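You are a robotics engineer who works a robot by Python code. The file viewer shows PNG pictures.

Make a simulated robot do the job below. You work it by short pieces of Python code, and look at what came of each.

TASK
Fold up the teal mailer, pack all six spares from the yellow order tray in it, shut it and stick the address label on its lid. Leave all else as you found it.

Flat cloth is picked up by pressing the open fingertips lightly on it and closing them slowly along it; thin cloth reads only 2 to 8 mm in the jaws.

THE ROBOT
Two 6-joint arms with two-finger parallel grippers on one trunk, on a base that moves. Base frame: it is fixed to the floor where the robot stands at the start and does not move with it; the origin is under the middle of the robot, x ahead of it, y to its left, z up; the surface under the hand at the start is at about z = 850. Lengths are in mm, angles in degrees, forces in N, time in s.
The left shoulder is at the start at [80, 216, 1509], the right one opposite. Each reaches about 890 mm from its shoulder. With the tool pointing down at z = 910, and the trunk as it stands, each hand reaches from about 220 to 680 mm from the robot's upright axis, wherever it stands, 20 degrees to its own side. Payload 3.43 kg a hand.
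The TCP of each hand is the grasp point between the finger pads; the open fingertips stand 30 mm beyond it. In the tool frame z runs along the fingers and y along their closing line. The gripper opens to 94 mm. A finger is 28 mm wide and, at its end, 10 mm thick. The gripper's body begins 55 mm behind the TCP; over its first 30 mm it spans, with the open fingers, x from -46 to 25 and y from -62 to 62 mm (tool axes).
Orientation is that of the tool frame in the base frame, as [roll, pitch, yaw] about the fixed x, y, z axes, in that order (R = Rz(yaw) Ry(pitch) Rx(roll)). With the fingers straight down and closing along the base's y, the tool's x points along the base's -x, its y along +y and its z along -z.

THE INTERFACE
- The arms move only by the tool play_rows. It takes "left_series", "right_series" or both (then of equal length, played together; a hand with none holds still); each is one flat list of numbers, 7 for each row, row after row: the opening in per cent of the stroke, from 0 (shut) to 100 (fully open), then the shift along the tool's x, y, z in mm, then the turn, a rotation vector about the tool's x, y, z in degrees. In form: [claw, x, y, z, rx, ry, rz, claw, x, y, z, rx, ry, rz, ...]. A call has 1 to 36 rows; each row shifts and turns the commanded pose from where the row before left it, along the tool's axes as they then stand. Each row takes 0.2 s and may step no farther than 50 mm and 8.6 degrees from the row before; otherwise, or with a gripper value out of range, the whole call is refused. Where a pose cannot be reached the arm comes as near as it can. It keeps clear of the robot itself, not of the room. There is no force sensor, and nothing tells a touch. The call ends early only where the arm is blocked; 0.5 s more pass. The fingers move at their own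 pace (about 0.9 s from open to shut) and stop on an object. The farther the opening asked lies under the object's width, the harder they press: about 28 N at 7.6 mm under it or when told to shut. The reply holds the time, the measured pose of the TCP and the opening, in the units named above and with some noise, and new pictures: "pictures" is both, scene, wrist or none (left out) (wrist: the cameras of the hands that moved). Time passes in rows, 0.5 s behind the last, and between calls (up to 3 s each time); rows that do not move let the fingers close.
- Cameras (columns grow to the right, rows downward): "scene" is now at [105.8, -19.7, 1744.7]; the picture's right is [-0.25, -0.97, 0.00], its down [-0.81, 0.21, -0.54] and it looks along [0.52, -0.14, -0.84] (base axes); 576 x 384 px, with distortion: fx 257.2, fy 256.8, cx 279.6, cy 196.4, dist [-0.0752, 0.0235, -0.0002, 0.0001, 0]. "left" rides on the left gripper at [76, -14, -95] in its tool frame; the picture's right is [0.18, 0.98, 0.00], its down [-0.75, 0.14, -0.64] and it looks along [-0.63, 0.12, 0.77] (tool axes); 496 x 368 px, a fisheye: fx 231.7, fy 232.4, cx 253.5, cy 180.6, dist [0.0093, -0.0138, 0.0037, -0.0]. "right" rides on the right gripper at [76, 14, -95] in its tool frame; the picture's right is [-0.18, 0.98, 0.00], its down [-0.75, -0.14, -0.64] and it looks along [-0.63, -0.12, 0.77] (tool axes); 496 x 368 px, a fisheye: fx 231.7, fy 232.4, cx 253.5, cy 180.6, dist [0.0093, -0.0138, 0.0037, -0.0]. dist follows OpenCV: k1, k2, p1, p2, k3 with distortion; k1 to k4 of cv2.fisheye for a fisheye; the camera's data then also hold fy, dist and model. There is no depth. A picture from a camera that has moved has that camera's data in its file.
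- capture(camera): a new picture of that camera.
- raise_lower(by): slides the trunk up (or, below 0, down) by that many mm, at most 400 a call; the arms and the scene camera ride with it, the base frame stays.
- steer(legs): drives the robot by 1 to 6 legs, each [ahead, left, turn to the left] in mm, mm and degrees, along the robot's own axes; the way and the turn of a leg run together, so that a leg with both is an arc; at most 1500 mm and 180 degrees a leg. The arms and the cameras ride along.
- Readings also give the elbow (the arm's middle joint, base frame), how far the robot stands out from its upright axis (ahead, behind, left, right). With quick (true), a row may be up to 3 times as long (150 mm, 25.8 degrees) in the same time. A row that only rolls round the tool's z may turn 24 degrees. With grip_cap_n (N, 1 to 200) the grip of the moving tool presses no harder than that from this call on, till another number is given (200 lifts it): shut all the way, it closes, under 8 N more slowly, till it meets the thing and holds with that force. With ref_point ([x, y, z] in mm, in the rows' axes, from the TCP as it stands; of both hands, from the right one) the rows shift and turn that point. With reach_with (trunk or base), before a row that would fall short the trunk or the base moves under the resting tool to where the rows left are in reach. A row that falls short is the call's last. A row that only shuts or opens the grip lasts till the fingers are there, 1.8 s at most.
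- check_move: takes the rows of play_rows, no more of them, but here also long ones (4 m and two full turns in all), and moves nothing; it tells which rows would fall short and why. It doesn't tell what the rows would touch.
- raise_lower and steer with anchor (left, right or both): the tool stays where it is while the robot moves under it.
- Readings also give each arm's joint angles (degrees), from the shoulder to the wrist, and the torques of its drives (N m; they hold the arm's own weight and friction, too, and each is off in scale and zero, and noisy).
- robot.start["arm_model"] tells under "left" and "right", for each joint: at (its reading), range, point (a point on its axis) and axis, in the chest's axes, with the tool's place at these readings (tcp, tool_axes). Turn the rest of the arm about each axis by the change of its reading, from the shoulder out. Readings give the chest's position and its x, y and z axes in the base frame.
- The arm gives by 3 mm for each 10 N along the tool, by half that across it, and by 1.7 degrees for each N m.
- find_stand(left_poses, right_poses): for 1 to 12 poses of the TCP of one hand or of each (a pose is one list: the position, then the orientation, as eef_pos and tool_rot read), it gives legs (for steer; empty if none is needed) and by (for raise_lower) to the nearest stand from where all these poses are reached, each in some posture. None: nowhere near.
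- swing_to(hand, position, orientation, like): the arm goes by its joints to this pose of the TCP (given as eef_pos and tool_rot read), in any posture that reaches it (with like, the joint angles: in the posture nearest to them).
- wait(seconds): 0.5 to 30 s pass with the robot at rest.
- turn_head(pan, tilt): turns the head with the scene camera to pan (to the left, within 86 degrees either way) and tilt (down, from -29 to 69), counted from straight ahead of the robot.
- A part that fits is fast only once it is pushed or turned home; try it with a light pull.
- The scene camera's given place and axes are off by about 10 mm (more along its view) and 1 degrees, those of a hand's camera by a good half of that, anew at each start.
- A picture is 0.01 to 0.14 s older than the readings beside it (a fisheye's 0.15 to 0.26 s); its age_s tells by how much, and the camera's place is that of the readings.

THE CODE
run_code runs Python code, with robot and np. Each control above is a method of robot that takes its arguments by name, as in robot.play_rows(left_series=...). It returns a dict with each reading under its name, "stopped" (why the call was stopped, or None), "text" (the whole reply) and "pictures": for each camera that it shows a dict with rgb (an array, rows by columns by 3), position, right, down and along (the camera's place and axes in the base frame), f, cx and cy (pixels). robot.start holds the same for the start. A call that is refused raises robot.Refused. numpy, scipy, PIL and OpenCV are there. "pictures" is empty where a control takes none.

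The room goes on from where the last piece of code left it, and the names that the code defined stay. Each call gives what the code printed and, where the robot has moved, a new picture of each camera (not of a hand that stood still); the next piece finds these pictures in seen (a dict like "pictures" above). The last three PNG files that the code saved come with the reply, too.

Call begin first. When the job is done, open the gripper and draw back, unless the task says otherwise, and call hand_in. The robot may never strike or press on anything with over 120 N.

Request:
begin()

```text
The code runs in /workdir/runs/start0.
t: 0.0
left_eef_pos: [528.5, 63.6, 1083.1]
left_tool_rot: [179.9, 0.0, 180.0]
left_grip_width: 94.0
left_joint angles: [-18.8, 21.9, 0.0, 93.3, 0.0, -115.2, 18.8]
left_joint torques: [-1.57, 13.9, 0.53, 6.11, -0.02, -0.18, -0.03]
left_elbow: [240.1, 162.2, 1185.3]
right_eef_pos: [480.0, -435.5, 1034.4]
right_tool_rot: [-180.0, 0.1, -180.0]
right_grip_width: 94.0
right_joint angles: [28.7, 17.3, 0.0, 91.4, 0.0, -108.7, -28.7]
right_joint torques: [0.62, 15.13, -1.24, 5.91, 0.06, 0.01, 0.04]
right_elbow: [205.3, -285.4, 1173.1]
trunk travel left (down, up): [-840.0, 0.0]
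robot x, y, heading: [2.3, -0.9, 0.3]
stands out: [578.0, 332.0, 304.0, 497.0]
chest position: [1.2, 1.1, 1509.1]
chest axes: [[1.0, 0.0, -0.0002], [0.0, 1.0, 0.0001], [0.0002, -0.0001, 1.0]]
head pan, tilt: [-14.5, 57.2]
at 0 s; pictures: scene, right, left
```

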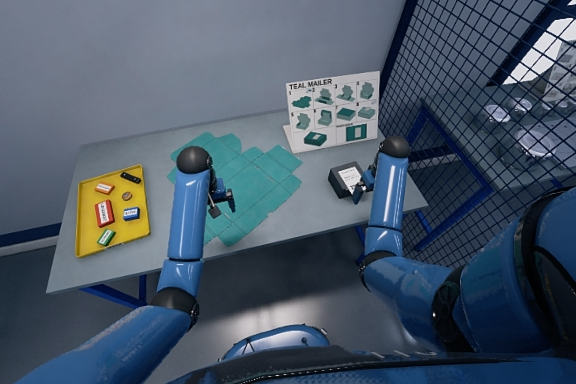

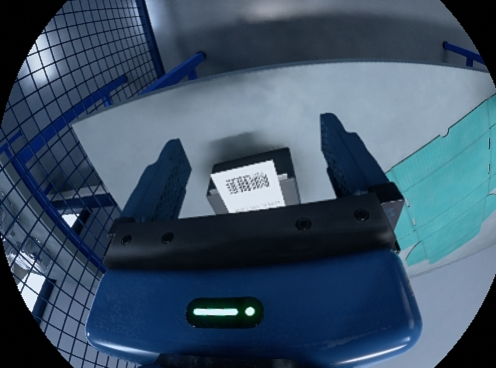

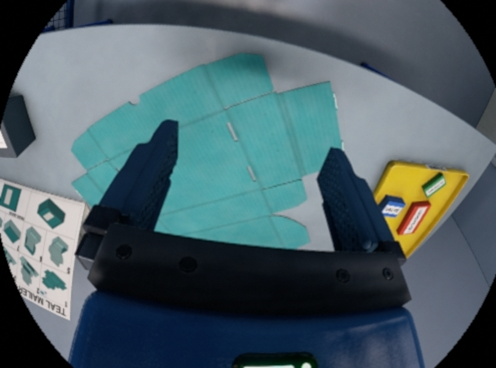

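```python
import cv2, numpy as np
from PIL import Image
print(robot.start.keys())
for k,v in robot.start['pictures'].items():
    print(k,{a:b for a,b in v.items() if a!='rgb'})
print(robot.start['arm_model'])
def save(p,name,crop=None,s=3):
    im=p['rgb'] if isinstance(p,dict) else p
    if crop: im=im[crop[1]:crop[3],crop[0]:crop[2]]
    im=cv2.resize(np.ascontiguousarray(im),None,fx=s,fy=s,interpolation=cv2.INTER_CUBIC)
    Image.fromarray(im).save(name)
P=robot.start['pictures']
save(P['scene'],'a.png',(40,50,440,300),4)
save(P['scene'],'b.png',(275,60,395,165),9)
save(P['left'],'c.png',None,3)
```

```text
dict_keys(['stopped', 'text', 't', 'left_eef_pos', 'left_tool_rot', 'left_grip_width', 'left_joint angles', 'left_joint torques', 'left_elbow', 'right_eef_pos', 'right_tool_rot', 'right_grip_width', 'right_joint angles', 'right_joint torques', 'right_elbow', 'trunk travel left (down, up)', 'robot x, y, heading', 'stands out', 'chest position', 'chest axes', 'head pan, tilt', 'pictures', 'arm_model'])
scene {'position': array([ 105.8,  -19.7, 1744.7]), 'right': array([-0.2511, -0.968 ,  0.    ]), 'down': array([-0.8142,  0.2112, -0.5408]), 'along': array([ 0.5235, -0.1358, -0.8411]), 'f': 257.2, 'cx': 279.6, 'cy': 196.4, 'fy': 256.8, 'dist': array([-0.0752,  0.0235, -0.0002,  0.0001,  0.    ]), 'model': 'radial', 'age_s': 0.136}
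right {'position': array([ 404. , -418.1, 1130.2]), 'right': array([0.185 , 0.9827, 0.0013]), 'down': array([ 0.7538, -0.1429,  0.6414]), 'along': array([ 0.6305, -0.1177, -0.7672]), 'f': 231.7, 'cx': 253.5, 'cy': 180.6, 'fy': 232.4, 'dist': array([ 0.0093, -0.0138,  0.0037, -0.    ]), 'model': 'fisheye', 'age_s': 0.218}
left {'position': array([ 452.8,   50.4, 1176.9]), 'right': array([-1.848e-01,  9.828e-01,  6.000e-04]), 'down': array([0.7531, 0.1413, 0.6425]), 'along': array([ 0.6314,  0.1192, -0.7662]), 'f': 231.7, 'cx': 253.5, 'cy': 180.6, 'fy': 232.4, 'dist': array([ 0.0093, -0.0138,  0.0037, -0.    ]), 'model': 'fisheye', 'age_s': 0.227}
{'left': {'at': [-18.76, 21.95, 0.0, 93.25, 0.0, -115.17, 18.77], 'range': [[-107.0, 107.0], [-66.0, 124.0], [0.0, 0.0], [2.0, 147.0], [-164.0, 164.0], [-115.0, 115.0], [-172.0, 172.0]], 'point': [[79.6, 215.8, 102.1], [79.6, 215.8, 0.2], [118.1, 202.7, -100.6], [240.5, 161.1, -322.1], [342.5, 126.5, -312.3], [527.4, 63.6, -220.3], [527.5, 63.6, -290.3]], 'axis': [[-0.0002, 0.0001, 1.0], [-0.3216, -0.9469, 0.0], [0.0, 0.0, 0.0], [-0.3216, -0.9469, 0.0], [-0.8567, 0.291, -0.426], [-0.3216, -0.9469, 0.0], [-0.0008, 0.0003, 1.0]], 'slides': [False, False, False, False, False, False, False], 'tcp': [527.6, 63.6, -425.3], 'tool_axes': [[-1.0, -0.0001, -0.0008], [-0.0001, 1.0, -0.0003], [0.0008, -0.0003, -1.0]]}, 'right': {'at': [28.72, 17.3, 0.0, 91.44, -0.01, -108.74, -28.72], 'range': [[-107.0, 107.0], [-66.0, 124.0], [0.0, 0.0], [2.0, 147.0], [-164.0, 164.0], [-115.0, 115.0], [-172.0, 172.0]], 'point': [[79.6, -215.5, 102.1], [79.6, -215.5, 0.2], [108.0, -231.1, -103.6], [205.2, -284.3, -334.8], [300.0, -336.3, -337.1], [479.4, -434.5, -267.7], [479.4, -434.5, -337.7]], 'axis': [[0.0002, -0.0001, -1.0], [-0.4805, -0.877, 0.0], [0.0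, 0.0, 0.0], [-0.4805, -0.877, 0.0], [0.8304, -0.455, 0.3215], [-0.4806, -0.877, 0.0], [0.0002, -0.0002, -1.0]], 'slides': [False, False, False, False, False, False, False], 'tcp': [479.4, -434.6, -472.7], 'tool_axes': [[-1.0, 0.0, -0.0002], [0.0, 1.0, -0.0002], [0.0002, -0.0002, -1.0]]}}
at 0 s; pictures: a.png, b.png, c.png
```

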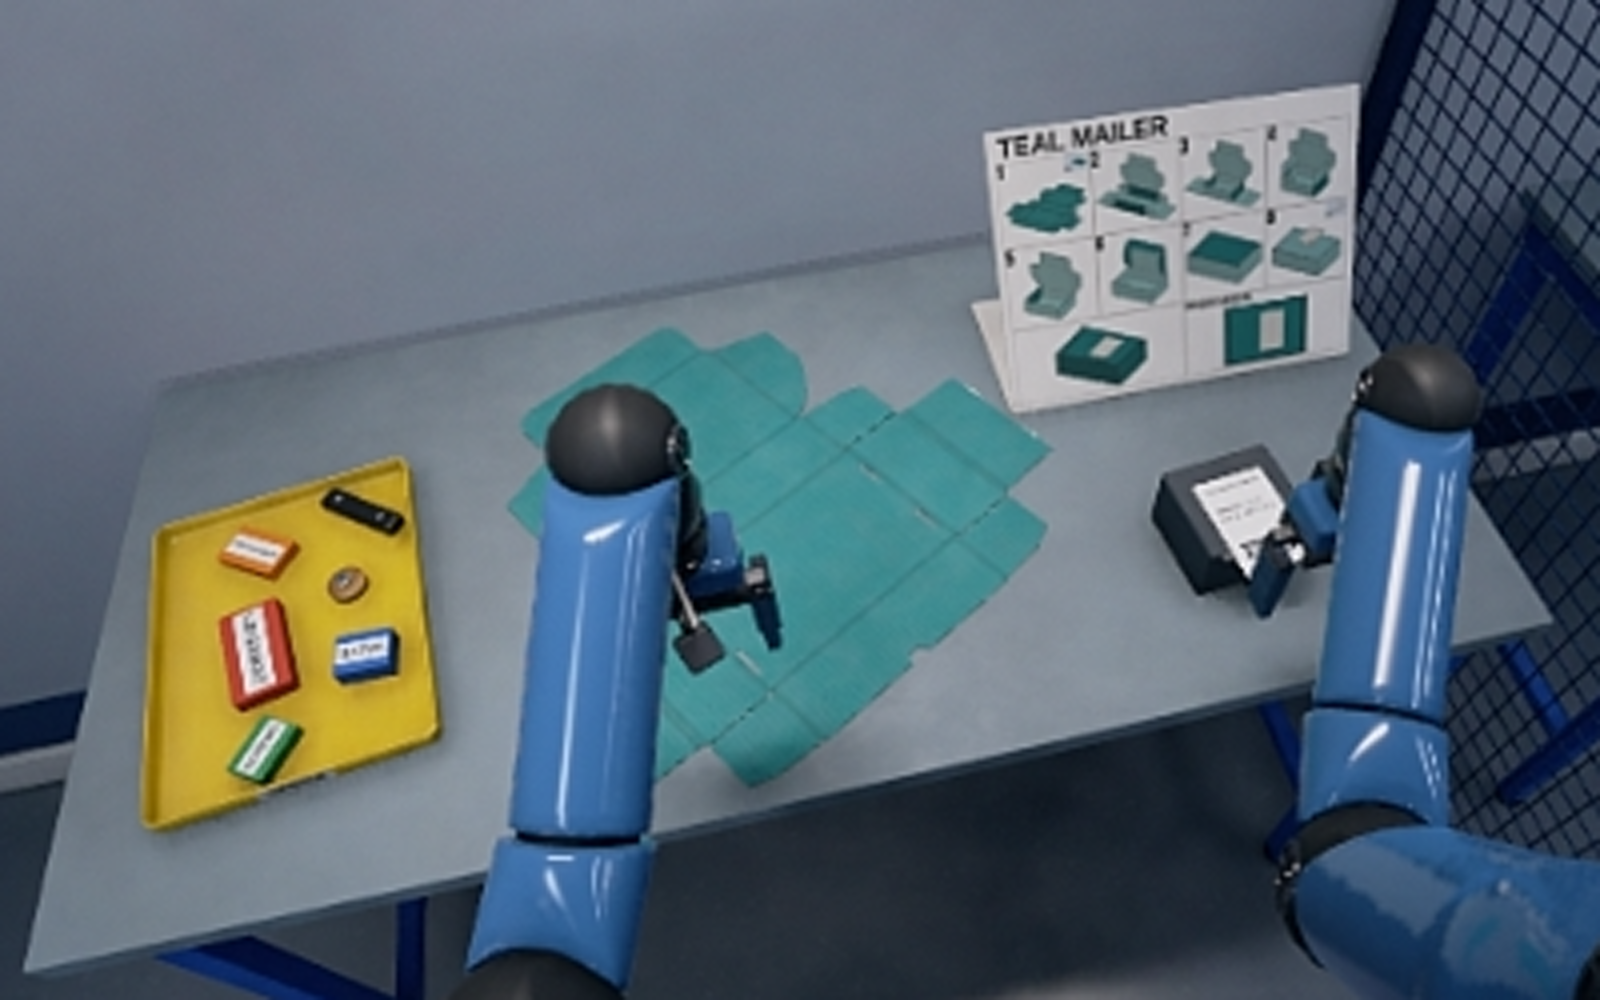

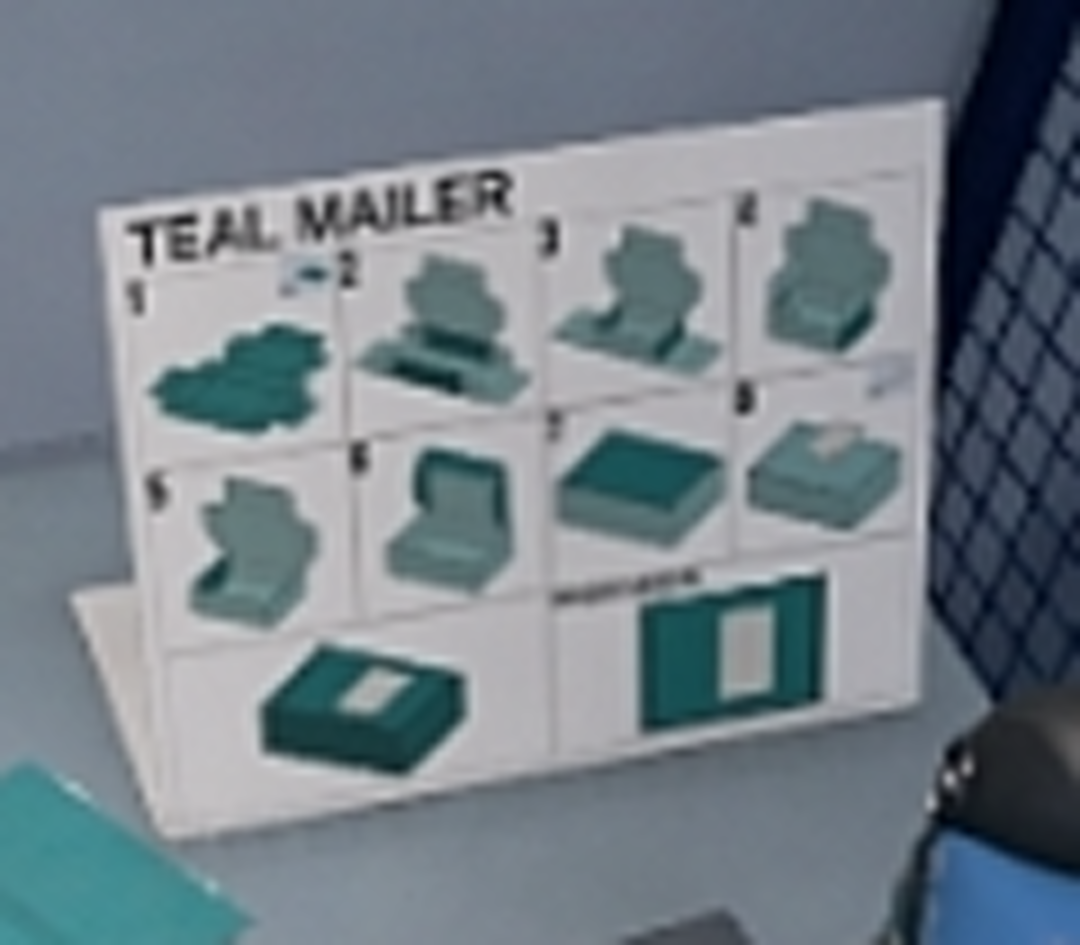

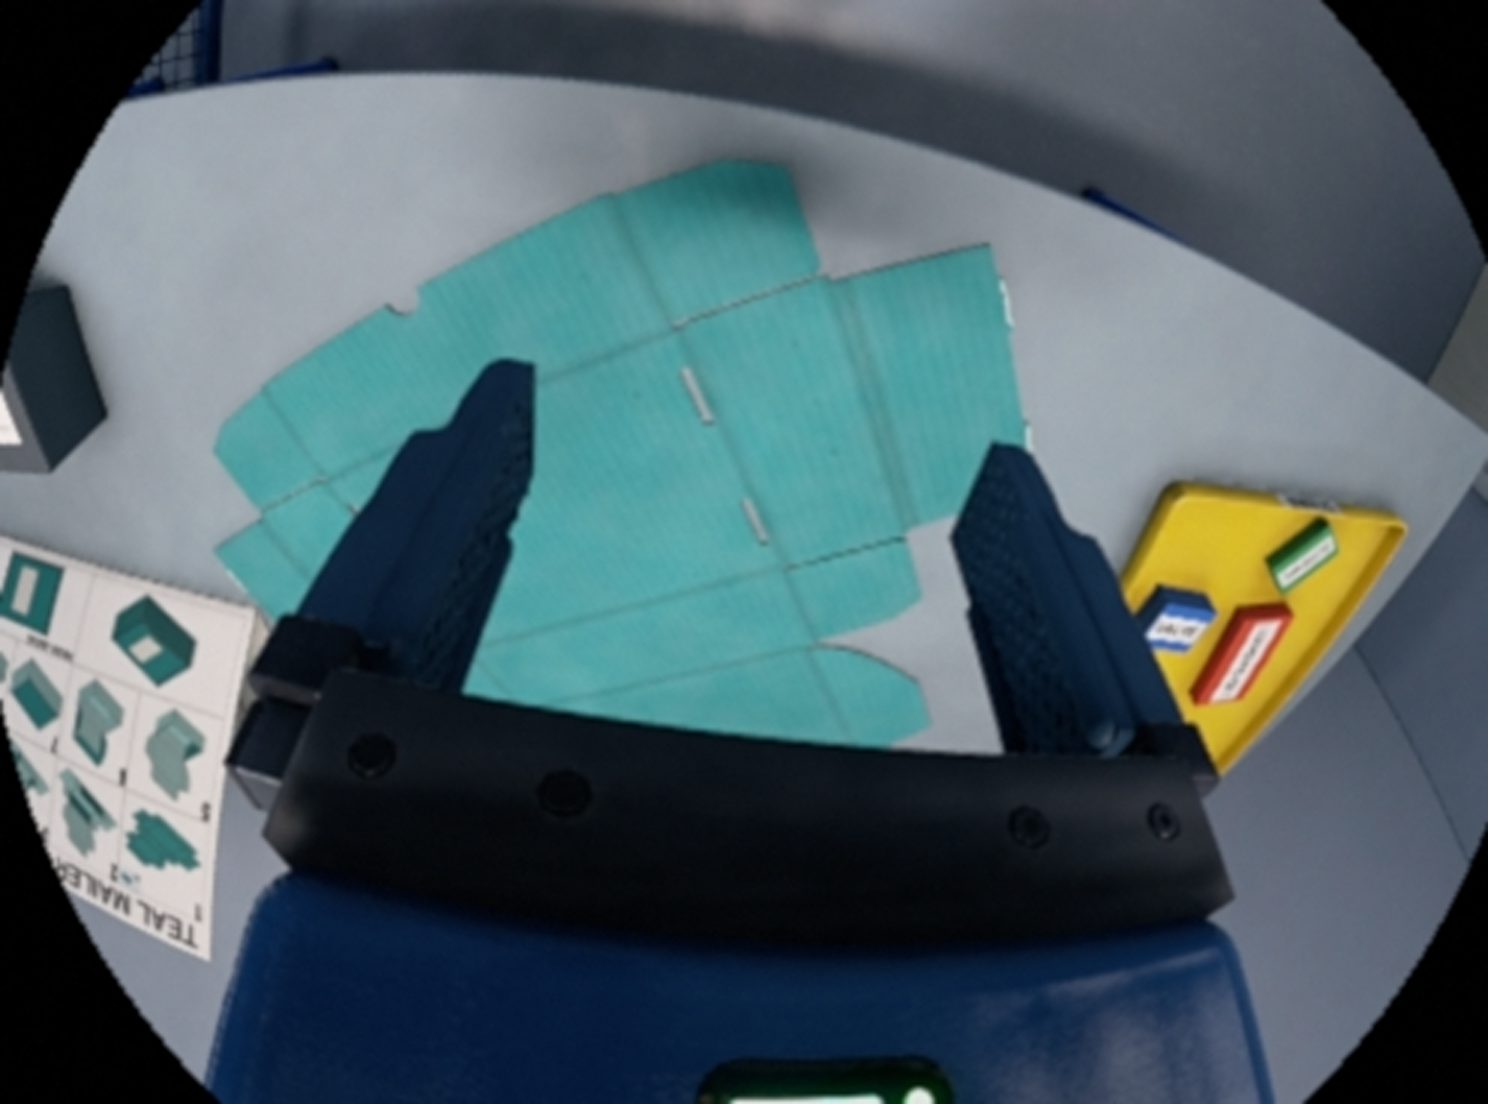

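```python
src = r'''
import cv2, numpy as np
from PIL import Image
from scipy.spatial.transform import Rotation as Rot, Slerp
np.set_printoptions(precision=1,suppress=True,linewidth=160)
def save(p,name,crop=None,s=3):
    im=p['rgb'] if isinstance(p,dict) else p
    if crop: im=im[crop[1]:crop[3],crop[0]:crop[2]]
    im=cv2.resize(np.ascontiguousarray(im),None,fx=s,fy=s,interpolation=cv2.INTER_CUBIC)
    Image.fromarray(im).save(name)
def camR(p):
    R=np.array([p['right'],p['down'],p['along']],float)
    u,s,vt=np.linalg.svd(R); return u@vt
def proj(p,X):
    X=np.atleast_2d(np.array(X,float))
    c=(X-np.array(p['position']))@camR(p).T
    d=p['dist']
    if p['model']=='fisheye':
        r=np.hypot(c[:,0],c[:,1]); th=np.arctan2(r,c[:,2])
        td=th*(1+d[0]*th**2+d[1]*th**4+d[2]*th**6+d[3]*th**8)
        s=td/np.maximum(r,1e-9); x=c[:,0]*s;y=c[:,1]*s
    else:
        z=np.maximum(c[:,2],1e-3)
        a=c[:,0]/z;b=c[:,1]/z;r2=a*a+b*b
        k=1+d[0]*r2+d[1]*r2**2+d[4]*r2**3
        x=a*k+2*d[2]*a*b+d[3]*(r2+2*a*a); y=b*k+d[2]*(r2+2*b*b)+2*d[3]*a*b
    return np.stack([p['f']*x+p['cx'],p['fy']*y+p['cy']],1)
def ray(p,uv):
    uv=np.atleast_2d(np.array(uv,float))
    x=(uv[:,0]-p['cx'])/p['f'];y=(uv[:,1]-p['cy'])/p['fy'];d=p['dist']
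    if p['model']=='fisheye':
        td=np.hypot(x,y);th=td.copy()
        for i in range(20): th=td/(1+d[0]*th**2+d[1]*th**4+d[2]*th**6+d[3]*th**8)
        s=np.sin(th)/np.maximum(td,1e-9); c=np.stack([x*s,y*s,np.cos(th)],1)
    else:
        a=x.copy();b=y.copy()
        for i in range(30):
            r2=a*a+b*b;k=1+d[0]*r2+d[1]*r2**2+d[4]*r2**3
            a=(x-2*d[2]*a*b-d[3]*(r2+2*a*a))/k; b=(y-d[2]*(r2+2*b*b)-2*d[3]*a*b)/k
        c=np.stack([a,b,np.ones_like(a)],1); c/=np.linalg.norm(c,axis=1)[:,None]
    return c@camR(p)
def onz(p,uv,z=850):
    r=ray(p,uv);o=np.array(p['position'])
    return o+r*((z-o[2])/r[:,2])[:,None]
def onplane(p,uv,p0,n):
    r=ray(p,uv);o=np.array(p['position']);n=np.array(n,float)
    return o+r*(((np.array(p0)-o)@n)/(r@n))[:,None]
def tri(*obs):
    A=np.zeros((3,3));b=np.zeros(3)
    for p,uv in obs:
        r=ray(p,uv)[0];M=np.eye(3)-np.outer(r,r);A+=M;b+=M@np.array(p['position'])
    X=np.linalg.solve(A,b)
    return X,[float(np.round(np.linalg.norm(proj(p,X)[0]-uv),1)) for p,uv in obs]
def ortho(p,x0,x1,y0,y1,z=850,s=2,grid=50,name=None):
    # top view: up = +x, left = +y
    H=int((x1-x0)*s);W=int((y1-y0)*s)
    xs=x1-(np.arange(H)+.5)/s; ys=y1-(np.arange(W)+.5)/s
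    X,Y=np.meshgrid(xs,ys,indexing='ij')
    uv=proj(p,np.stack([X.ravel(),Y.ravel(),np.full(X.size,z)],1)).astype(np.float32)
    im=cv2.remap(np.ascontiguousarray(p['rgb']),uv[:,0].reshape(H,W),uv[:,1].reshape(H,W),cv2.INTER_CUBIC)
    if grid:
        for x in np.arange(np.ceil(x0/grid)*grid,x1,grid):
            r=int((x1-x)*s); cv2.putText(im,str(int(x)),(2,r-2),0,.45,(255,255,0),1)
            for y in np.arange(np.ceil(y0/grid)*grid,y1,grid):
                c=int((y1-y)*s); cv2.drawMarker(im,(c,r),(255,0,0),cv2.MARKER_CROSS,7,1)
        for y in np.arange(np.ceil(y0/grid)*grid,y1,grid):
            c=int((y1-y)*s); cv2.putText(im,str(int(y)),(c-10,12),0,.45,(255,255,0),1)
    if name: Image.fromarray(im).save(name)
    return im
def rpy2R(r): return Rot.from_euler('xyz',r,degrees=True).as_matrix()
def R2rpy(R): return Rot.from_matrix(R).as_euler('xyz',degrees=True)
def rot(axis,deg):
    a=np.array(axis,float);return Rot.from_rotvec(a/np.linalg.norm(a)*np.radians(deg)).as_matrix()
def unit(v):
    v=np.array(v,float);return v/np.linalg.norm(v)
def Rzy(z,y):
    z=unit(z);y=np.array(y,float);y=unit(y-z*(y@z));return np.stack([np.cross(y,z),y,z],1)
def Rzx(z,x):
    z=unit(z);x=np.array(x,float);x=unit(x-z*(x@z));return np.stack([x,np.cross(z,x),z],1)
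'''
open('h1.py','w').write(src); exec(src)
ortho(P['scene'],250,1000,-750,750,name='a.png',s=1)
ortho(P['left'],300,900,-350,550,name='b.png',s=1.6)
import time
```

```text
at 0 s; pictures: a.png, b.png
```

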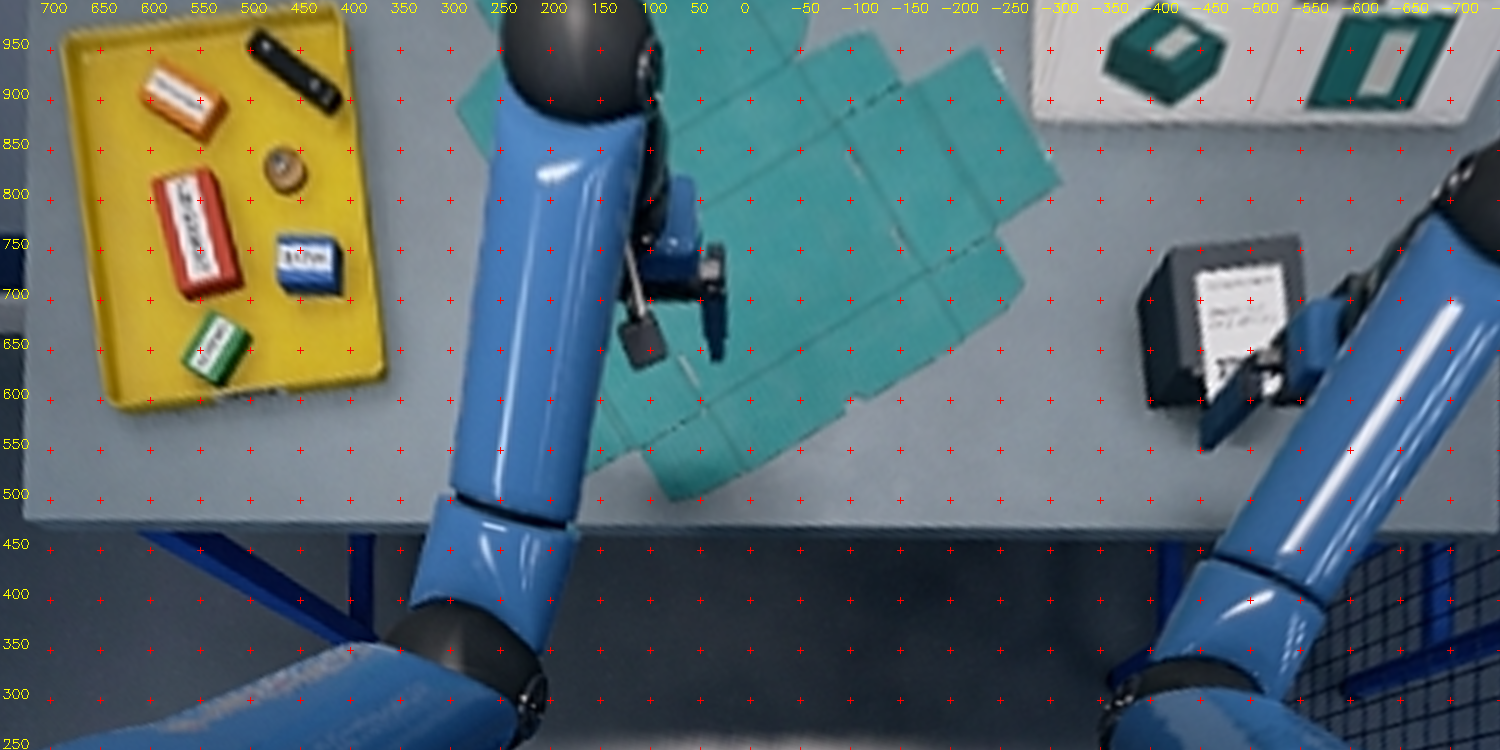

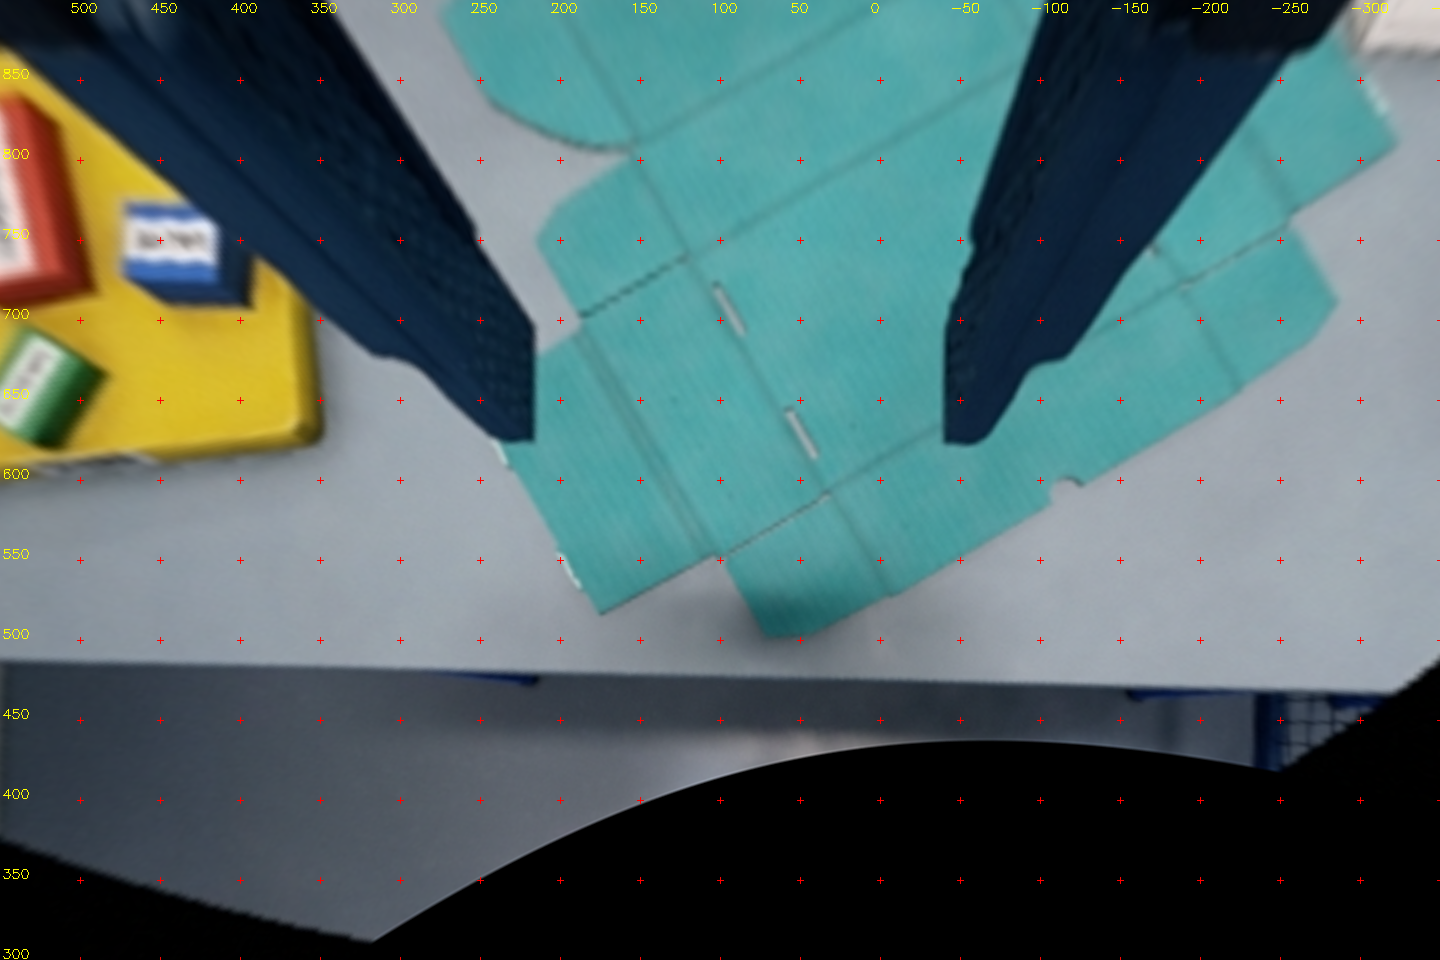

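```python
src2 = r'''
class St: pass
S=St(); S.cmd={}; S.grip={'left':100,'right':100}; S.last=None
def meas(h,r=None):
    r=r or S.last
    return np.array(r[h+'_eef_pos'],float),rpy2R(r[h+'_tool_rot'])
def sync(hs=('left','right')):
    for h in hs: S.cmd[h]=meas(h)
def upd(r):
    if 'left_eef_pos' in r: S.last=r
    return r
def rep(hs=('left','right')):
    r=S.last
    for h in hs:
        p,R=meas(h);pc,Rc=S.cmd[h]
        print(h,'p',p,'z',np.round(R[:,2],2).tolist(),'y',np.round(R[:,1],2).tolist(),'err',p-pc,'ang %.1f'%np.degrees(Rot.from_matrix(R@Rc.T).magnitude()),'w',r[h+'_grip_width'],'q',np.round(r[h+'_joint angles']).astype(int).tolist())
    if r.get('stopped'): print('STOPPED',r['stopped'])
def interp(a,b,n):
    (p0,R0),(p1,R1)=a,b
    rv=Rot.from_matrix(R0.T@R1).as_rotvec()
    return [(p0+(p1-p0)*k/n,R0@Rot.from_rotvec(rv*k/n).as_matrix()) for k in range(1,n+1)]
def nsteps(a,b,v,w):
    return int(max(1,np.ceil(np.linalg.norm(b[0]-a[0])/v-1e-6),np.ceil(np.degrees(Rot.from_matrix(a[1].T@b[1]).magnitude())/w-1e-6)))
def torows(start,poses,grips):
    p,R=start;out=[]
    for (p1,R1),g in zip(poses,grips):
        out.append([float(g)]+list(map(float,R.T@(p1-p)))+list(map(float,np.degrees(Rot.from_matrix(R.T@R1).as_rotvec()))))
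        p,R=p1,R1
    return out
def play(seq,pictures=None,**kw):
    # seq: {hand: [(p,R,g),...]} row by row
    n=len(next(iter(seq.values())))
    for i in range(0,n,36):
        args={}
        for h,l in seq.items():
            part=l[i:i+36]
            rows=torows(S.cmd[h],[(a,b) for a,b,c in part],[c for a,b,c in part])
            args[h+'_series']=[x for r in rows for x in r]
        if pictures and i+36>=n: args['pictures']=pictures
        r=upd(robot.play_rows(**args,**kw))
        for h,l in seq.items():
            part=l[i:i+36]; S.cmd[h]=(part[-1][0].copy(),part[-1][1].copy()); S.grip[h]=part[-1][2]
        if r['stopped']:
            print('STOPPED:',r['stopped']); sync(list(seq)); return r
    return r
def build(L=None,Rr=None,v=40,w=7.5):
    # L,Rr: lists of waypoints (p,R,g) (None keeps)
    W={}
    if L is not None: W['left']=L if isinstance(L,list) else [L]
    if Rr is not None: W['right']=Rr if isinstance(Rr,list) else [Rr]
    m=max(len(x) for x in W.values())
    cur={h:(S.cmd[h][0],S.cmd[h][1],S.grip[h]) for h in W}
    seq={h:[] for h in W}
    for k in range(m):
        tg={}
        for h in W:
            wp=W[h][k] if k<len(W[h]) and W[h][k] is not None else (None,)
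            wp=tuple(wp)+(None,)*(3-len(wp))
            tg[h]=(cur[h][0] if wp[0] is None else np.array(wp[0],float),cur[h][1] if wp[1] is None else wp[1],cur[h][2] if wp[2] is None else wp[2])
        n=max(nsteps(cur[h][:2],tg[h][:2],v,w) for h in W)
        for h in W:
            seq[h]+=[(a,b,tg[h][2]) for a,b in interp(cur[h][:2],tg[h][:2],n)]
            cur[h]=tg[h]
    return seq
def go(L=None,R=None,v=40,w=7.5,quiet=False,**kw):
    seq=build(L,R,v,w); r=play(seq,**kw)
    if not quiet: rep(list(seq))
    return r
def chk(L=None,R=None,v=40,w=7.5):
    seq=build(L,R,v,w);args={}
    for h,l in seq.items():
        st=max(1,int(np.ceil(len(l)/36))); l=l[::-1][::st][::-1]
        rows=torows(S.cmd[h],[(a,b) for a,b,c in l],[c for a,b,c in l])
        args[h+'_series']=[x for r in rows for x in r]
    r=robot.check_move(**args); print(r['text']); return r
def grip(L=None,R=None,**kw):
    return go(None if L is None else (None,None,L),None if R is None else (None,None,R),**kw)
def cap(c):
    r=robot.capture(camera=c); return r['pictures'][c]
DOWN=np.diag([-1.,1.,-1.])
def Rz(a): return rot([0,0,1],a)
def Ry(a): return rot([0,1,0],a)
def Rx(a): return rot([1,0,0],a)
'''
open('h2.py','w').write(src2); exec(src2)
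S.last=robot.start; sync()
print(tri((P['scene'],(286.3,83)),(P['left'],(70,320))), tri((P['scene'],(293.5,153)),(P['left'],(85,202))))
print(onz(P['scene'],[(293.5,153),(377,138.5),(283,126),(80,145),(46,293),(427,206)]))
```

```text
(array([1021.3, -291.2, 1117.8]), [1.6, 2.6]) (array([ 859. , -284.4,  864.1]), [1.4, 2.7])
[[ 879.1 -287.1  850. ]
 [ 870.4 -712.8  850. ]
 [1068.4 -287.1  850. ]
 [1207.2  721.8  850. ]
 [ 479.   723.8  850. ]
 [ 463.9 -741.7  850. ]]
at 0 s; pictures: none, as the robot has not moved
```

```python
for z in (100,250,400): print(onz(P['scene'],[(290,325),(225,355),(325,335)],z))
r=go(L=([430,330,1130],DOWN),R=([640,-480,1150],Ry(-35)@DOWN))
```

```text
[[ 249.8 -119.7  100. ]
 [ 189.3  272.3  100. ]
 [ 146.7 -299.5  100. ]]
[[ 236.7 -110.5  250. ]
 [ 181.7  245.6  250. ]
 [ 143.  -274.   250. ]]
[[ 223.5 -101.4  400. ]
 [ 174.1  219.   400. ]
 [ 139.2 -248.5  400. ]]
left p [ 527.6   68.3 1082.1] z [0.0, 0.0, -1.0] y [0.0, 1.0, 0.0] err [  97.6 -261.7  -47.9] ang 0.1 w 94.0 q [-18, 22, 0, 94, 0, -115, 18]
right p [ 499.9 -440.9 1047.8] z [0.07, -0.0, -1.0] y [0.0, 1.0, -0.0] err [-140.1   39.1 -102.2] ang 30.7 w 94.0 q [29, 19, 0, 92, 2, -106, -28]
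at 1 s; pictures: scene, right, left
```

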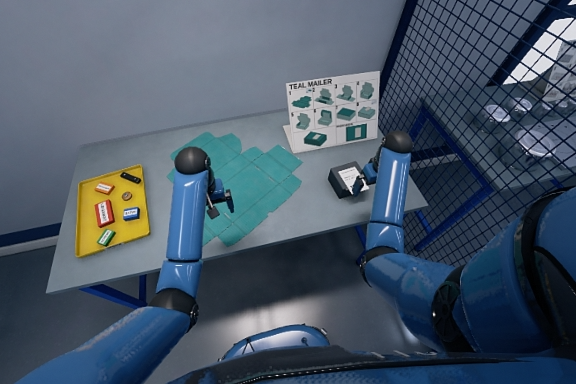

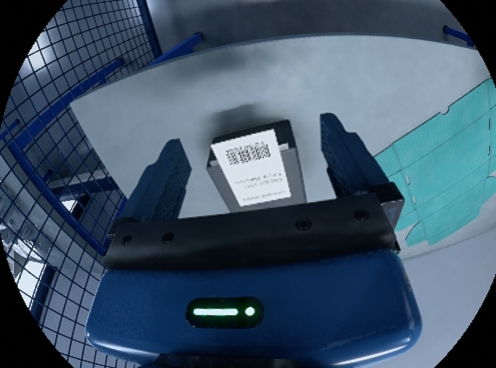

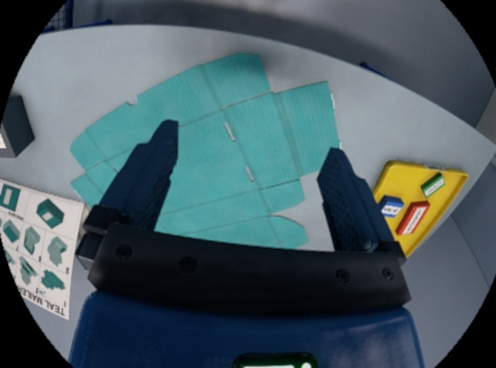

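```python
print(r['text']); print(r['stopped']); print([k for k in r])
```

```text
t: 0.9
left_eef_pos: [527.6, 68.3, 1082.1]
left_tool_rot: [179.9, 0.0, 180.0]
left_grip_width: 94.0
left_joint angles: [-18.3, 21.6, 0.0, 93.7, 0.0, -115.3, 18.3]
left_joint torques: [-1.34, 13.86, 0.32, 6.36, 0.01, -0.21, 0.02]
left_elbow: [240.2, 163.0, 1185.1]
left hand out of reach, approached as far as the arm can: row 1 (row 1: joint 5 at its end (1 is at the shoulder); short by 33.0 mm and 0.0 degrees)
right_eef_pos: [499.9, -440.9, 1047.8]
right_tool_rot: [-179.8, 4.3, 180.0]
right_grip_width: 94.0
right_joint angles: [29.0, 18.9, 0.0, 91.5, 2.0, -106.4, -28.3]
right_joint torques: [0.57, 14.36, -0.87, 6.53, 0.07, 0.19, -0.02]
right_elbow: [211.9, -287.4, 1178.4]
left joints allow a turn about the tool's z of: [190.0, -150.0]
right joints allow a turn about the tool's z of: [200.0, -140.0]
trunk travel left (down, up): [-840.0, 0.0]
robot x, y, heading: [2.3, -0.9, 0.3]
stands out: [577.0, 332.0, 304.0, 503.0]
chest position: [1.2, 1.0, 1509.1]
chest axes: [[1.0, 0.0, -0.0003], [0.0, 1.0, 0.0001], [0.0003, -0.0001, 1.0]]
head pan, tilt: [-14.5, 57.2]
None
['stopped', 'text', 't', 'left_eef_pos', 'left_tool_rot', 'left_grip_width', 'left_joint angles', 'left_joint torques', 'left_elbow', 'left hand out of reach, approached as far as the arm can', 'right_eef_pos', 'right_tool_rot', 'right_grip_width', 'right_joint angles', 'right_joint torques', 'right_elbow', "left joints allow a turn about the tool's z of", "right joints allow a turn about the tool's z of", 'trunk travel left (down, up)', 'robot x, y, heading', 'stands out', 'chest position', 'chest axes', 'head pan, tilt', 'pictures']
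at 1 s; pictures: none, as the robot has not moved
```

```python
src3 = r'''
AM=robot.start['arm_model']
def fk_chest(h,q,full=False):
    m=AM[h];R=np.eye(3);t=np.zeros(3);pts=[];axs=[]
    for i in range(7):
        a=np.array(m['axis'][i]);p=np.array(m['point'][i])
        pts.append(R@p+t);axs.append(R@a)
        if np.linalg.norm(a)<.1: continue
        Ri=rot(a,q[i]-m['at'][i]); ti=p-Ri@p
        t=R@ti+t;R=R@Ri
    T=np.array(m['tool_axes']).T
    out=(R@np.array(m['tcp'])+t,R@T)
    return out+(np.array(pts),np.array(axs)) if full else out
def chest(r=None):
    r=r or S.last
    return np.array(r['chest position'],float),np.array(r['chest axes'],float).T
def mkchest(x,y,z,hd): return np.array([x,y,z],float),Rz(hd)
def fk(h,q,ch=None):
    c,C=ch or chest();p,R,pts,axs=fk_chest(h,q,True);return c+C@p,C@R,c+pts@C.T
IDX=[0,1,3,4,5,6]
def ik(h,p,R,q0=None,ch=None,it=60):
    c,C=ch or chest();pt=C.T@(np.array(p,float)-c);Rt=C.T@R
    q=np.array(S.last[h+'_joint angles'] if q0 is None else q0,float)
    rg=np.array(AM[h]['range'])
    for k in range(it):
        pp,RR,pts,axs=fk_chest(h,q,True)
        e=np.r_[pt-pp,200*Rot.from_matrix(Rt@RR.T).as_rotvec()]
        if np.linalg.norm(e)<.2: break
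        J=np.stack([np.r_[np.cross(axs[i],pp-pts[i]),200*axs[i]] for i in IDX],1)
        dq=np.degrees(np.linalg.solve(J.T@J+25*np.eye(6),J.T@e))
        m=np.abs(dq).max()
        if m>15: dq*=15/m
        q[IDX]+=dq; q=np.clip(q,rg[:,0],rg[:,1])
    return q,np.linalg.norm(e)
def margin(h,q):
    rg=np.array(AM[h]['range']);return min(min(q[i]-rg[i,0],rg[i,1]-q[i]) for i in IDX)
def simseq(seq,ch=None,q0=None,verbose=True):
    ok=True
    for h,l in seq.items():
        q=(q0 or {}).get(h);mm=999;worst=None
        for k,(p,R,g) in enumerate(l):
            q,e=ik(h,p,R,q,ch)
            if e>2:
                if verbose: print(h,'IK FAIL row',k,'of',len(l),'p',p,'e %.0f'%e,'q',q)
                ok=False;break
            m=margin(h,q)
            if m<mm: mm=m;worst=q.copy()
        else:
            if verbose and mm<4: print(h,'small margin %.1f'%mm,worst)
    return ok
def short(r): return [k+': '+str(r[k]) for k in r if 'out of reach' in k or 'short' in k or 'blocked' in k]
class Halt(Exception): pass
def play(seq,pictures=None,check=True,**kw):
    if check and not simseq(seq): raise Halt('ik')
    n=len(next(iter(seq.values())))
    for i in range(0,n,36):
        args={}
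        for h,l in seq.items():
            part=l[i:i+36]
            rows=torows(S.cmd[h],[(a,b) for a,b,c in part],[c for a,b,c in part])
            args[h+'_series']=[x for r in rows for x in r]
        if pictures and i+36>=n: args['pictures']=pictures
        r=upd(robot.play_rows(**args,**kw))
        for h,l in seq.items():
            part=l[i:i+36]; S.cmd[h]=(part[-1][0].copy(),part[-1][1].copy()); S.grip[h]=part[-1][2]
        if r['stopped'] or short(r):
            print('STOPPED:',r['stopped'],short(r)); rep(list(seq)); sync(list(seq)); raise Halt('stopped')
    return r
'''
open('h3.py','w').write(src3); exec(src3)
sync()
for h in ('left','right'):
    p,R,pts=fk(h,S.last[h+'_joint angles']); print(p,meas(h)[0],np.round(R,3),pts)
```

```text
[ 527.7   69.  1083.1] [ 527.6   68.3 1082.1] [[-1.  0.  0.]
 [ 0.  1. -0.]
 [-0. -0. -1.]] [[  80.8  216.8 1611.2]
 [  80.8  216.8 1509.3]
 [ 118.8  204.2 1408.2]
 [ 240.2  164.  1185.9]
 [ 342.4  130.3 1195.9]
 [ 527.7   68.9 1288.1]
 [ 527.7   68.9 1218.1]]
[ 501.5 -439.9 1050. ] [ 499.9 -440.9 1047.8] [[-1.   0.   0.1]
 [ 0.   1.  -0. ]
 [-0.1 -0.  -1. ]] [[  80.8 -214.5 1611.2]
 [  80.8 -214.5 1509.3]
 [ 111.6 -231.6 1406.4]
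 [ 214.1 -288.4 1178.3]
 [ 308.7 -340.9 1179.1]
 [ 485.8 -438.9 1254.4]
 [ 491.1 -439.2 1184.6]]
at 1 s; pictures: none, as the robot has not moved
```

```python
r=go(L=([600,380,1090],Ry(-15)@DOWN),R=([690,-480,1120],Ry(-40)@DOWN))
```

```text
left small margin 0.7 [ -14.3   20.4    0.    95.4   -0.5 -114.3   14. ]
left p [ 601.5  379.8 1089.9] z [0.26, -0.0, -0.97] y [0.0, 1.0, -0.0] err [ 1.5 -0.2 -0.1] ang 0.4 w 94.0 q [20, 25, 0, 88, 5, -99, -18]
right p [ 689.3 -478.3 1123.1] z [0.64, 0.01, -0.76] y [-0.0, 1.0, 0.0] err [-0.7  1.7  3.1] ang 0.3 w 94.0 q [29, 33, 0, 73, 20, -71, -30]
at 3 s; pictures: scene, right, left
```

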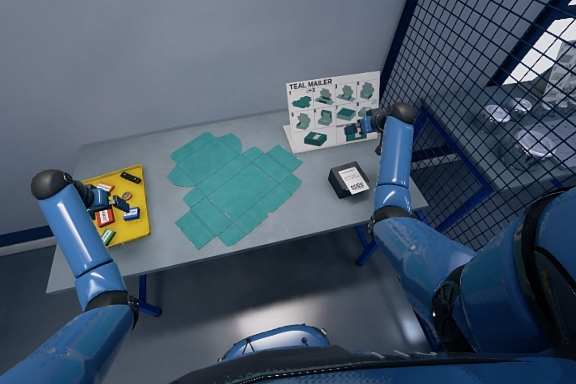

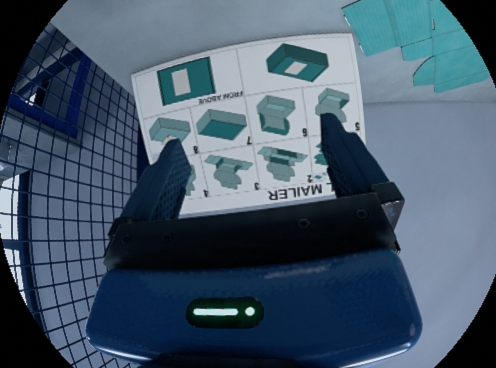

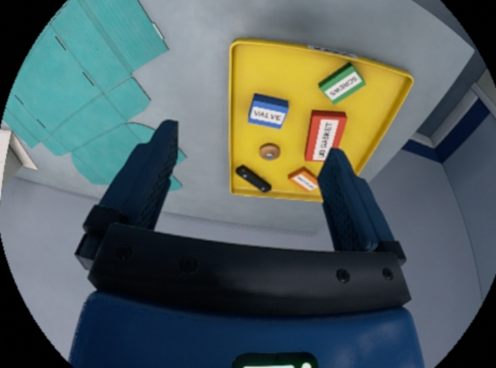

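```python
P1=dict(seen)
ortho(seen['scene'],450,1200,-350,450,name='a.png',s=1.5)
r=upd(robot.steer(legs=[[140,0,0]])); print(r['text']); sync()
p=cap('right'); P1['r2']=p
save(p['rgb'][::-1,::-1],'b.png',(60,130,460,368),4)
```

```text
t: 5.5
left_eef_pos: [737.4, 381.4, 1089.3]
left_tool_rot: [-179.8, 15.3, -179.9]
left_grip_width: 94.0
left_joint angles: [19.5, 25.4, 0.0, 87.5, 5.3, -98.6, -18.1]
left_joint torques: [-1.51, 14.86, 0.11, 7.15, 0.14, 0.28, -0.09]
left_elbow: [393.4, 276.2, 1198.8]
right_eef_pos: [828.1, -478.2, 1122.3]
right_tool_rot: [179.7, 40.2, -179.9]
right_grip_width: 94.0
right_joint angles: [29.0, 33.3, 0.0, 72.9, 19.5, -71.0, -29.6]
right_joint torques: [0.21, 19.79, -1.1, 6.83, 0.37, 0.78, -0.09]
right_elbow: [421.7, -322.0, 1226.0]
trunk travel left (down, up): [-840.0, 0.0]
robot x, y, heading: [140.4, -0.6, 0.1]
stands out: [718.0, 361.0, 443.0, 541.0]
chest position: [137.2, 0.2, 1509.0]
chest axes: [[1.0, 0.0016, 0.0011], [-0.0016, 1.0, 0.0001], [-0.0011, -0.0001, 1.0]]
head pan, tilt: [-14.5, 57.2]
at 6 s; pictures: scene, right, left, a.png, b.png
```

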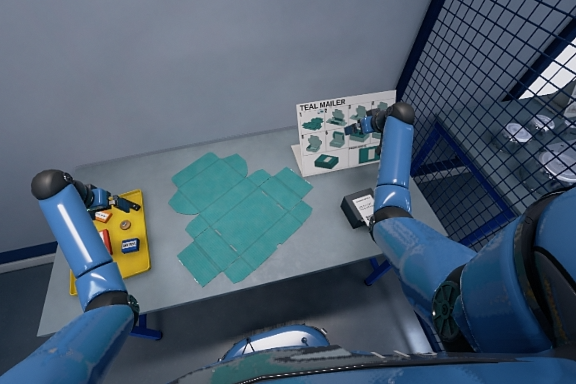

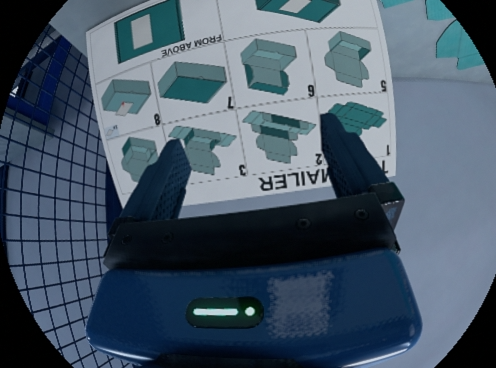

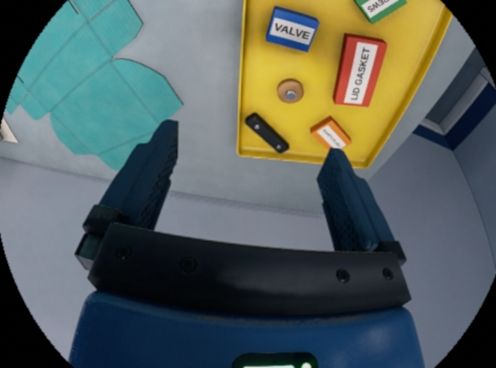

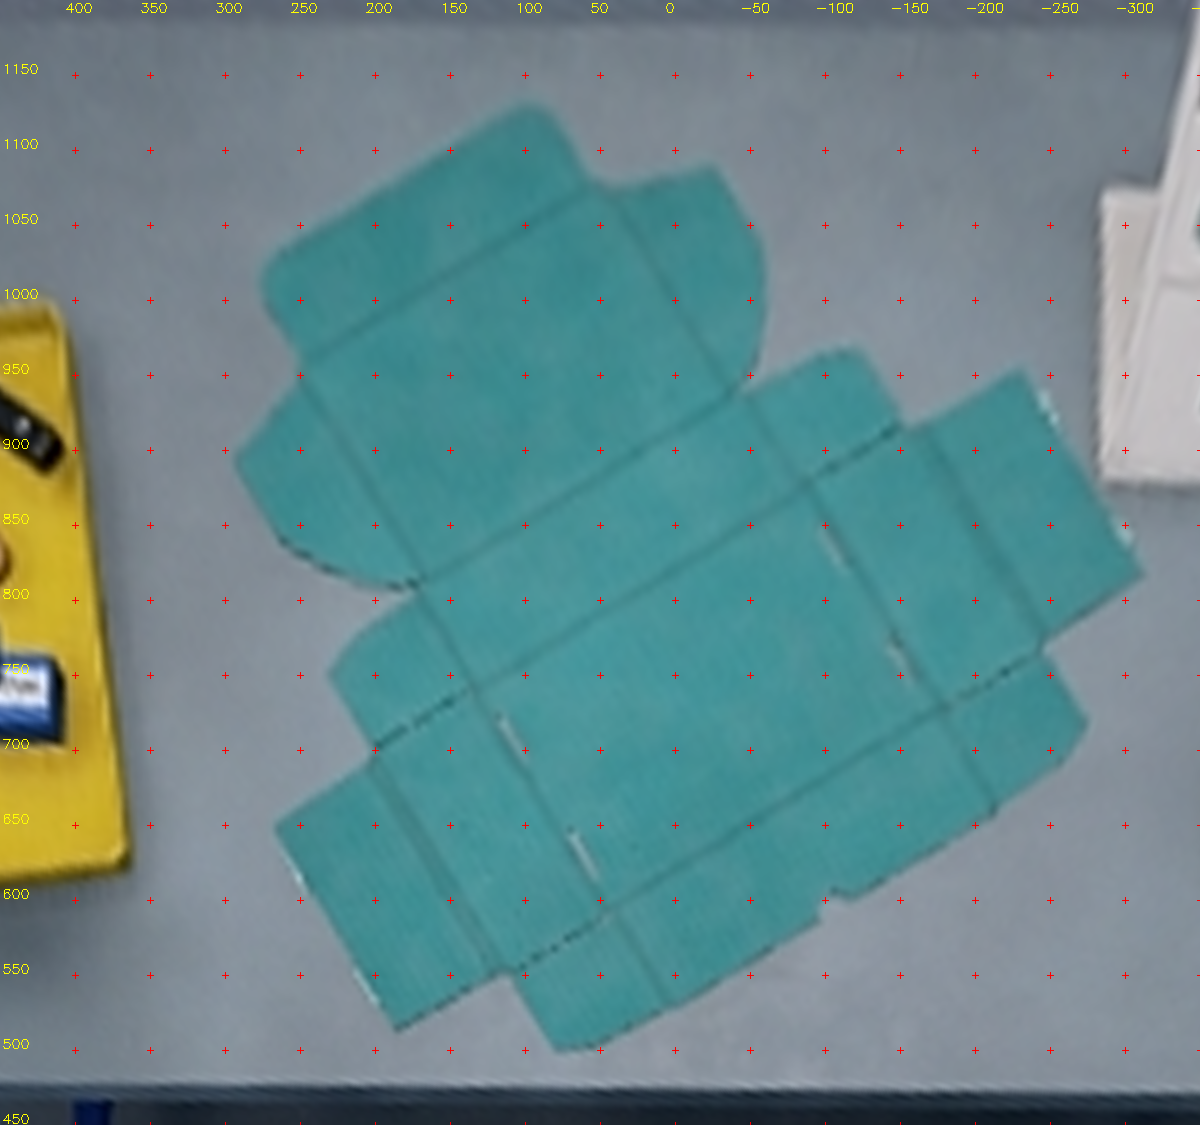

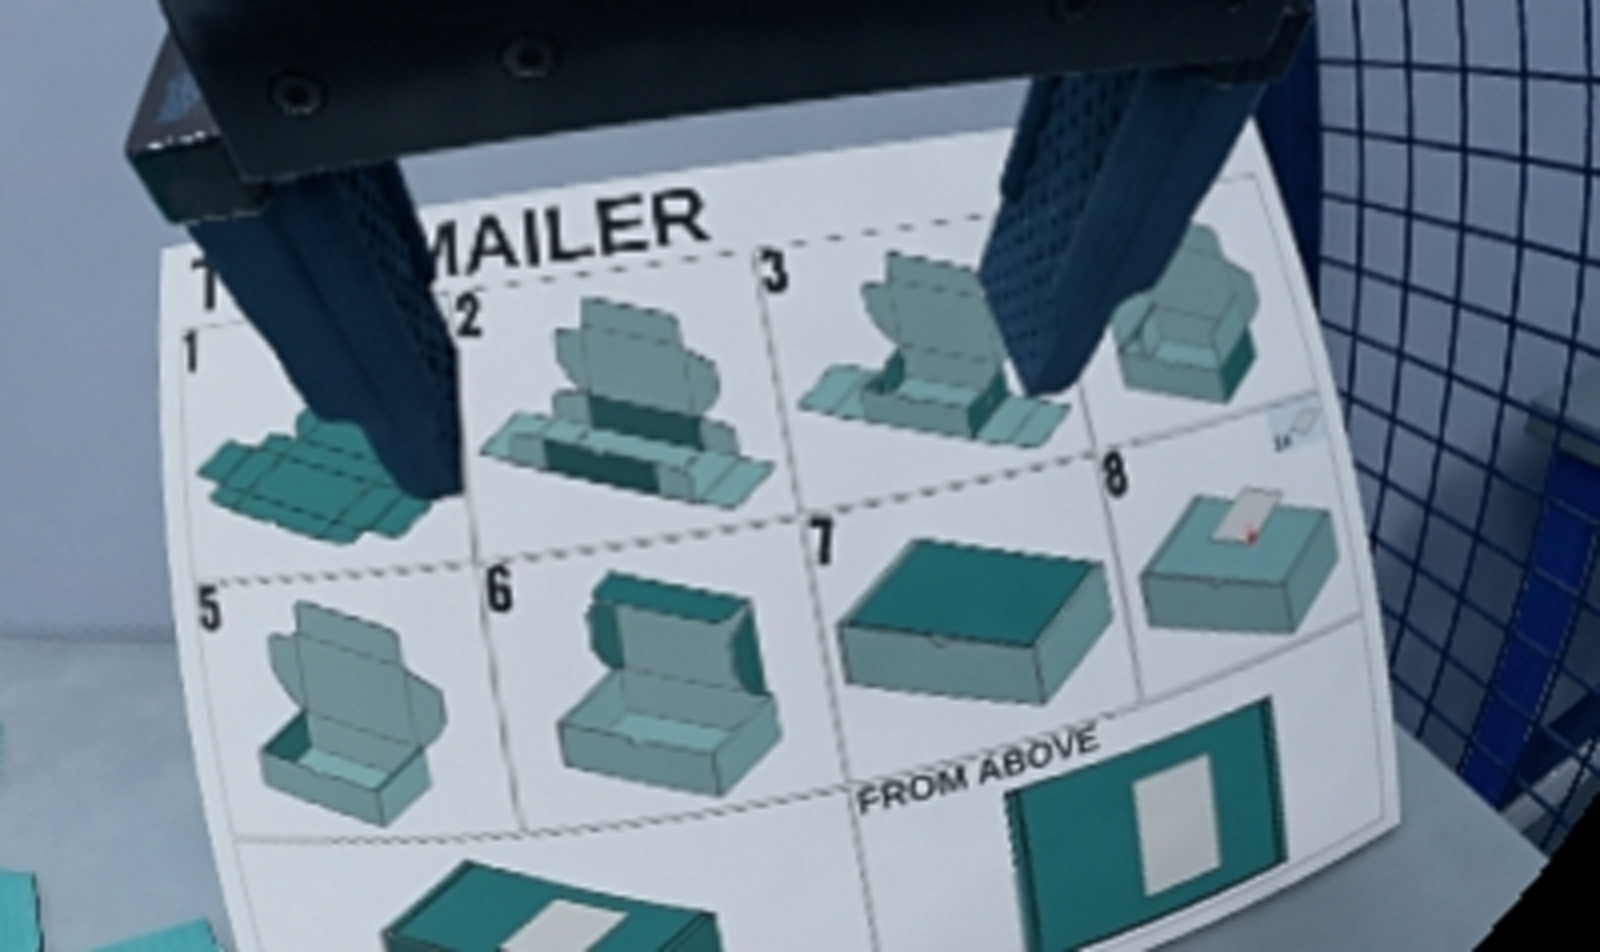

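```python
A,B=P1['right'],P1['r2']
c1=tri((A,(131,73)),(B,(84,29)));print(c1)
c2=tri((A,(366,178)),(B,(396,175)));print(c2)
cards=[]
for y in (-400,-600):
    go(R=([850,y,1120],Ry(-28)@DOWN)); robot.wait(seconds=.5); cards.append(cap('right'))
def rect(p,o,u,v,W,H,s,name=None):
    a,b=np.meshgrid((np.arange(int(W*s))+.5)/s,(np.arange(int(H*s))+.5)/s)
    X=np.array(o,float)+a.reshape(-1,1)*np.array(u)+b.reshape(-1,1)*np.array(v)
    uv=proj(p,X).astype(np.float32)
    im=cv2.remap(np.ascontiguousarray(p['rgb']),uv[:,0].reshape(a.shape),uv[:,1].reshape(a.shape),cv2.INTER_CUBIC)
    if name: Image.fromarray(im).save(name)
    return im
vv=unit(np.array([870,0,850.])-np.array([1010,0,1120]))
for p,n in zip(cards,'ab'): rect(p,[1010,-280,1120],[0,-1,0],vv,450,310,3.2,n+'.png')
```

```text
(array([ 856.5, -702.4,  858.6]), [0.3, 0.4])
(array([1011.4, -295.4, 1103.2]), [5.4, 7.5])
right p [ 850.3 -402.1 1121.5] z [0.47, -0.0, -0.88] y [-0.0, 1.0, -0.0] err [ 0.3 -2.1  1.5] ang 0.2 w 94.0 q [19, 38, 0, 69, 9, -80, -19]
right IK FAIL row 4 of 5 p [ 850. -600. 1120.] e 8 q [ 35.8  69.2   0.    7.   19.4 -54.3 -43.9]
Traceback (most recent call last):
  File "code9", line 7, in <module>
    go(R=([850,y,1120],Ry(-28)@DOWN)); robot.wait(seconds=.5); cards.append(cap('right'))
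    ~~^^^^^^^^^^^^^^^^^^^^^^^^^^^^^^^
Halt: ik
at 7 s; pictures: scene, right
```

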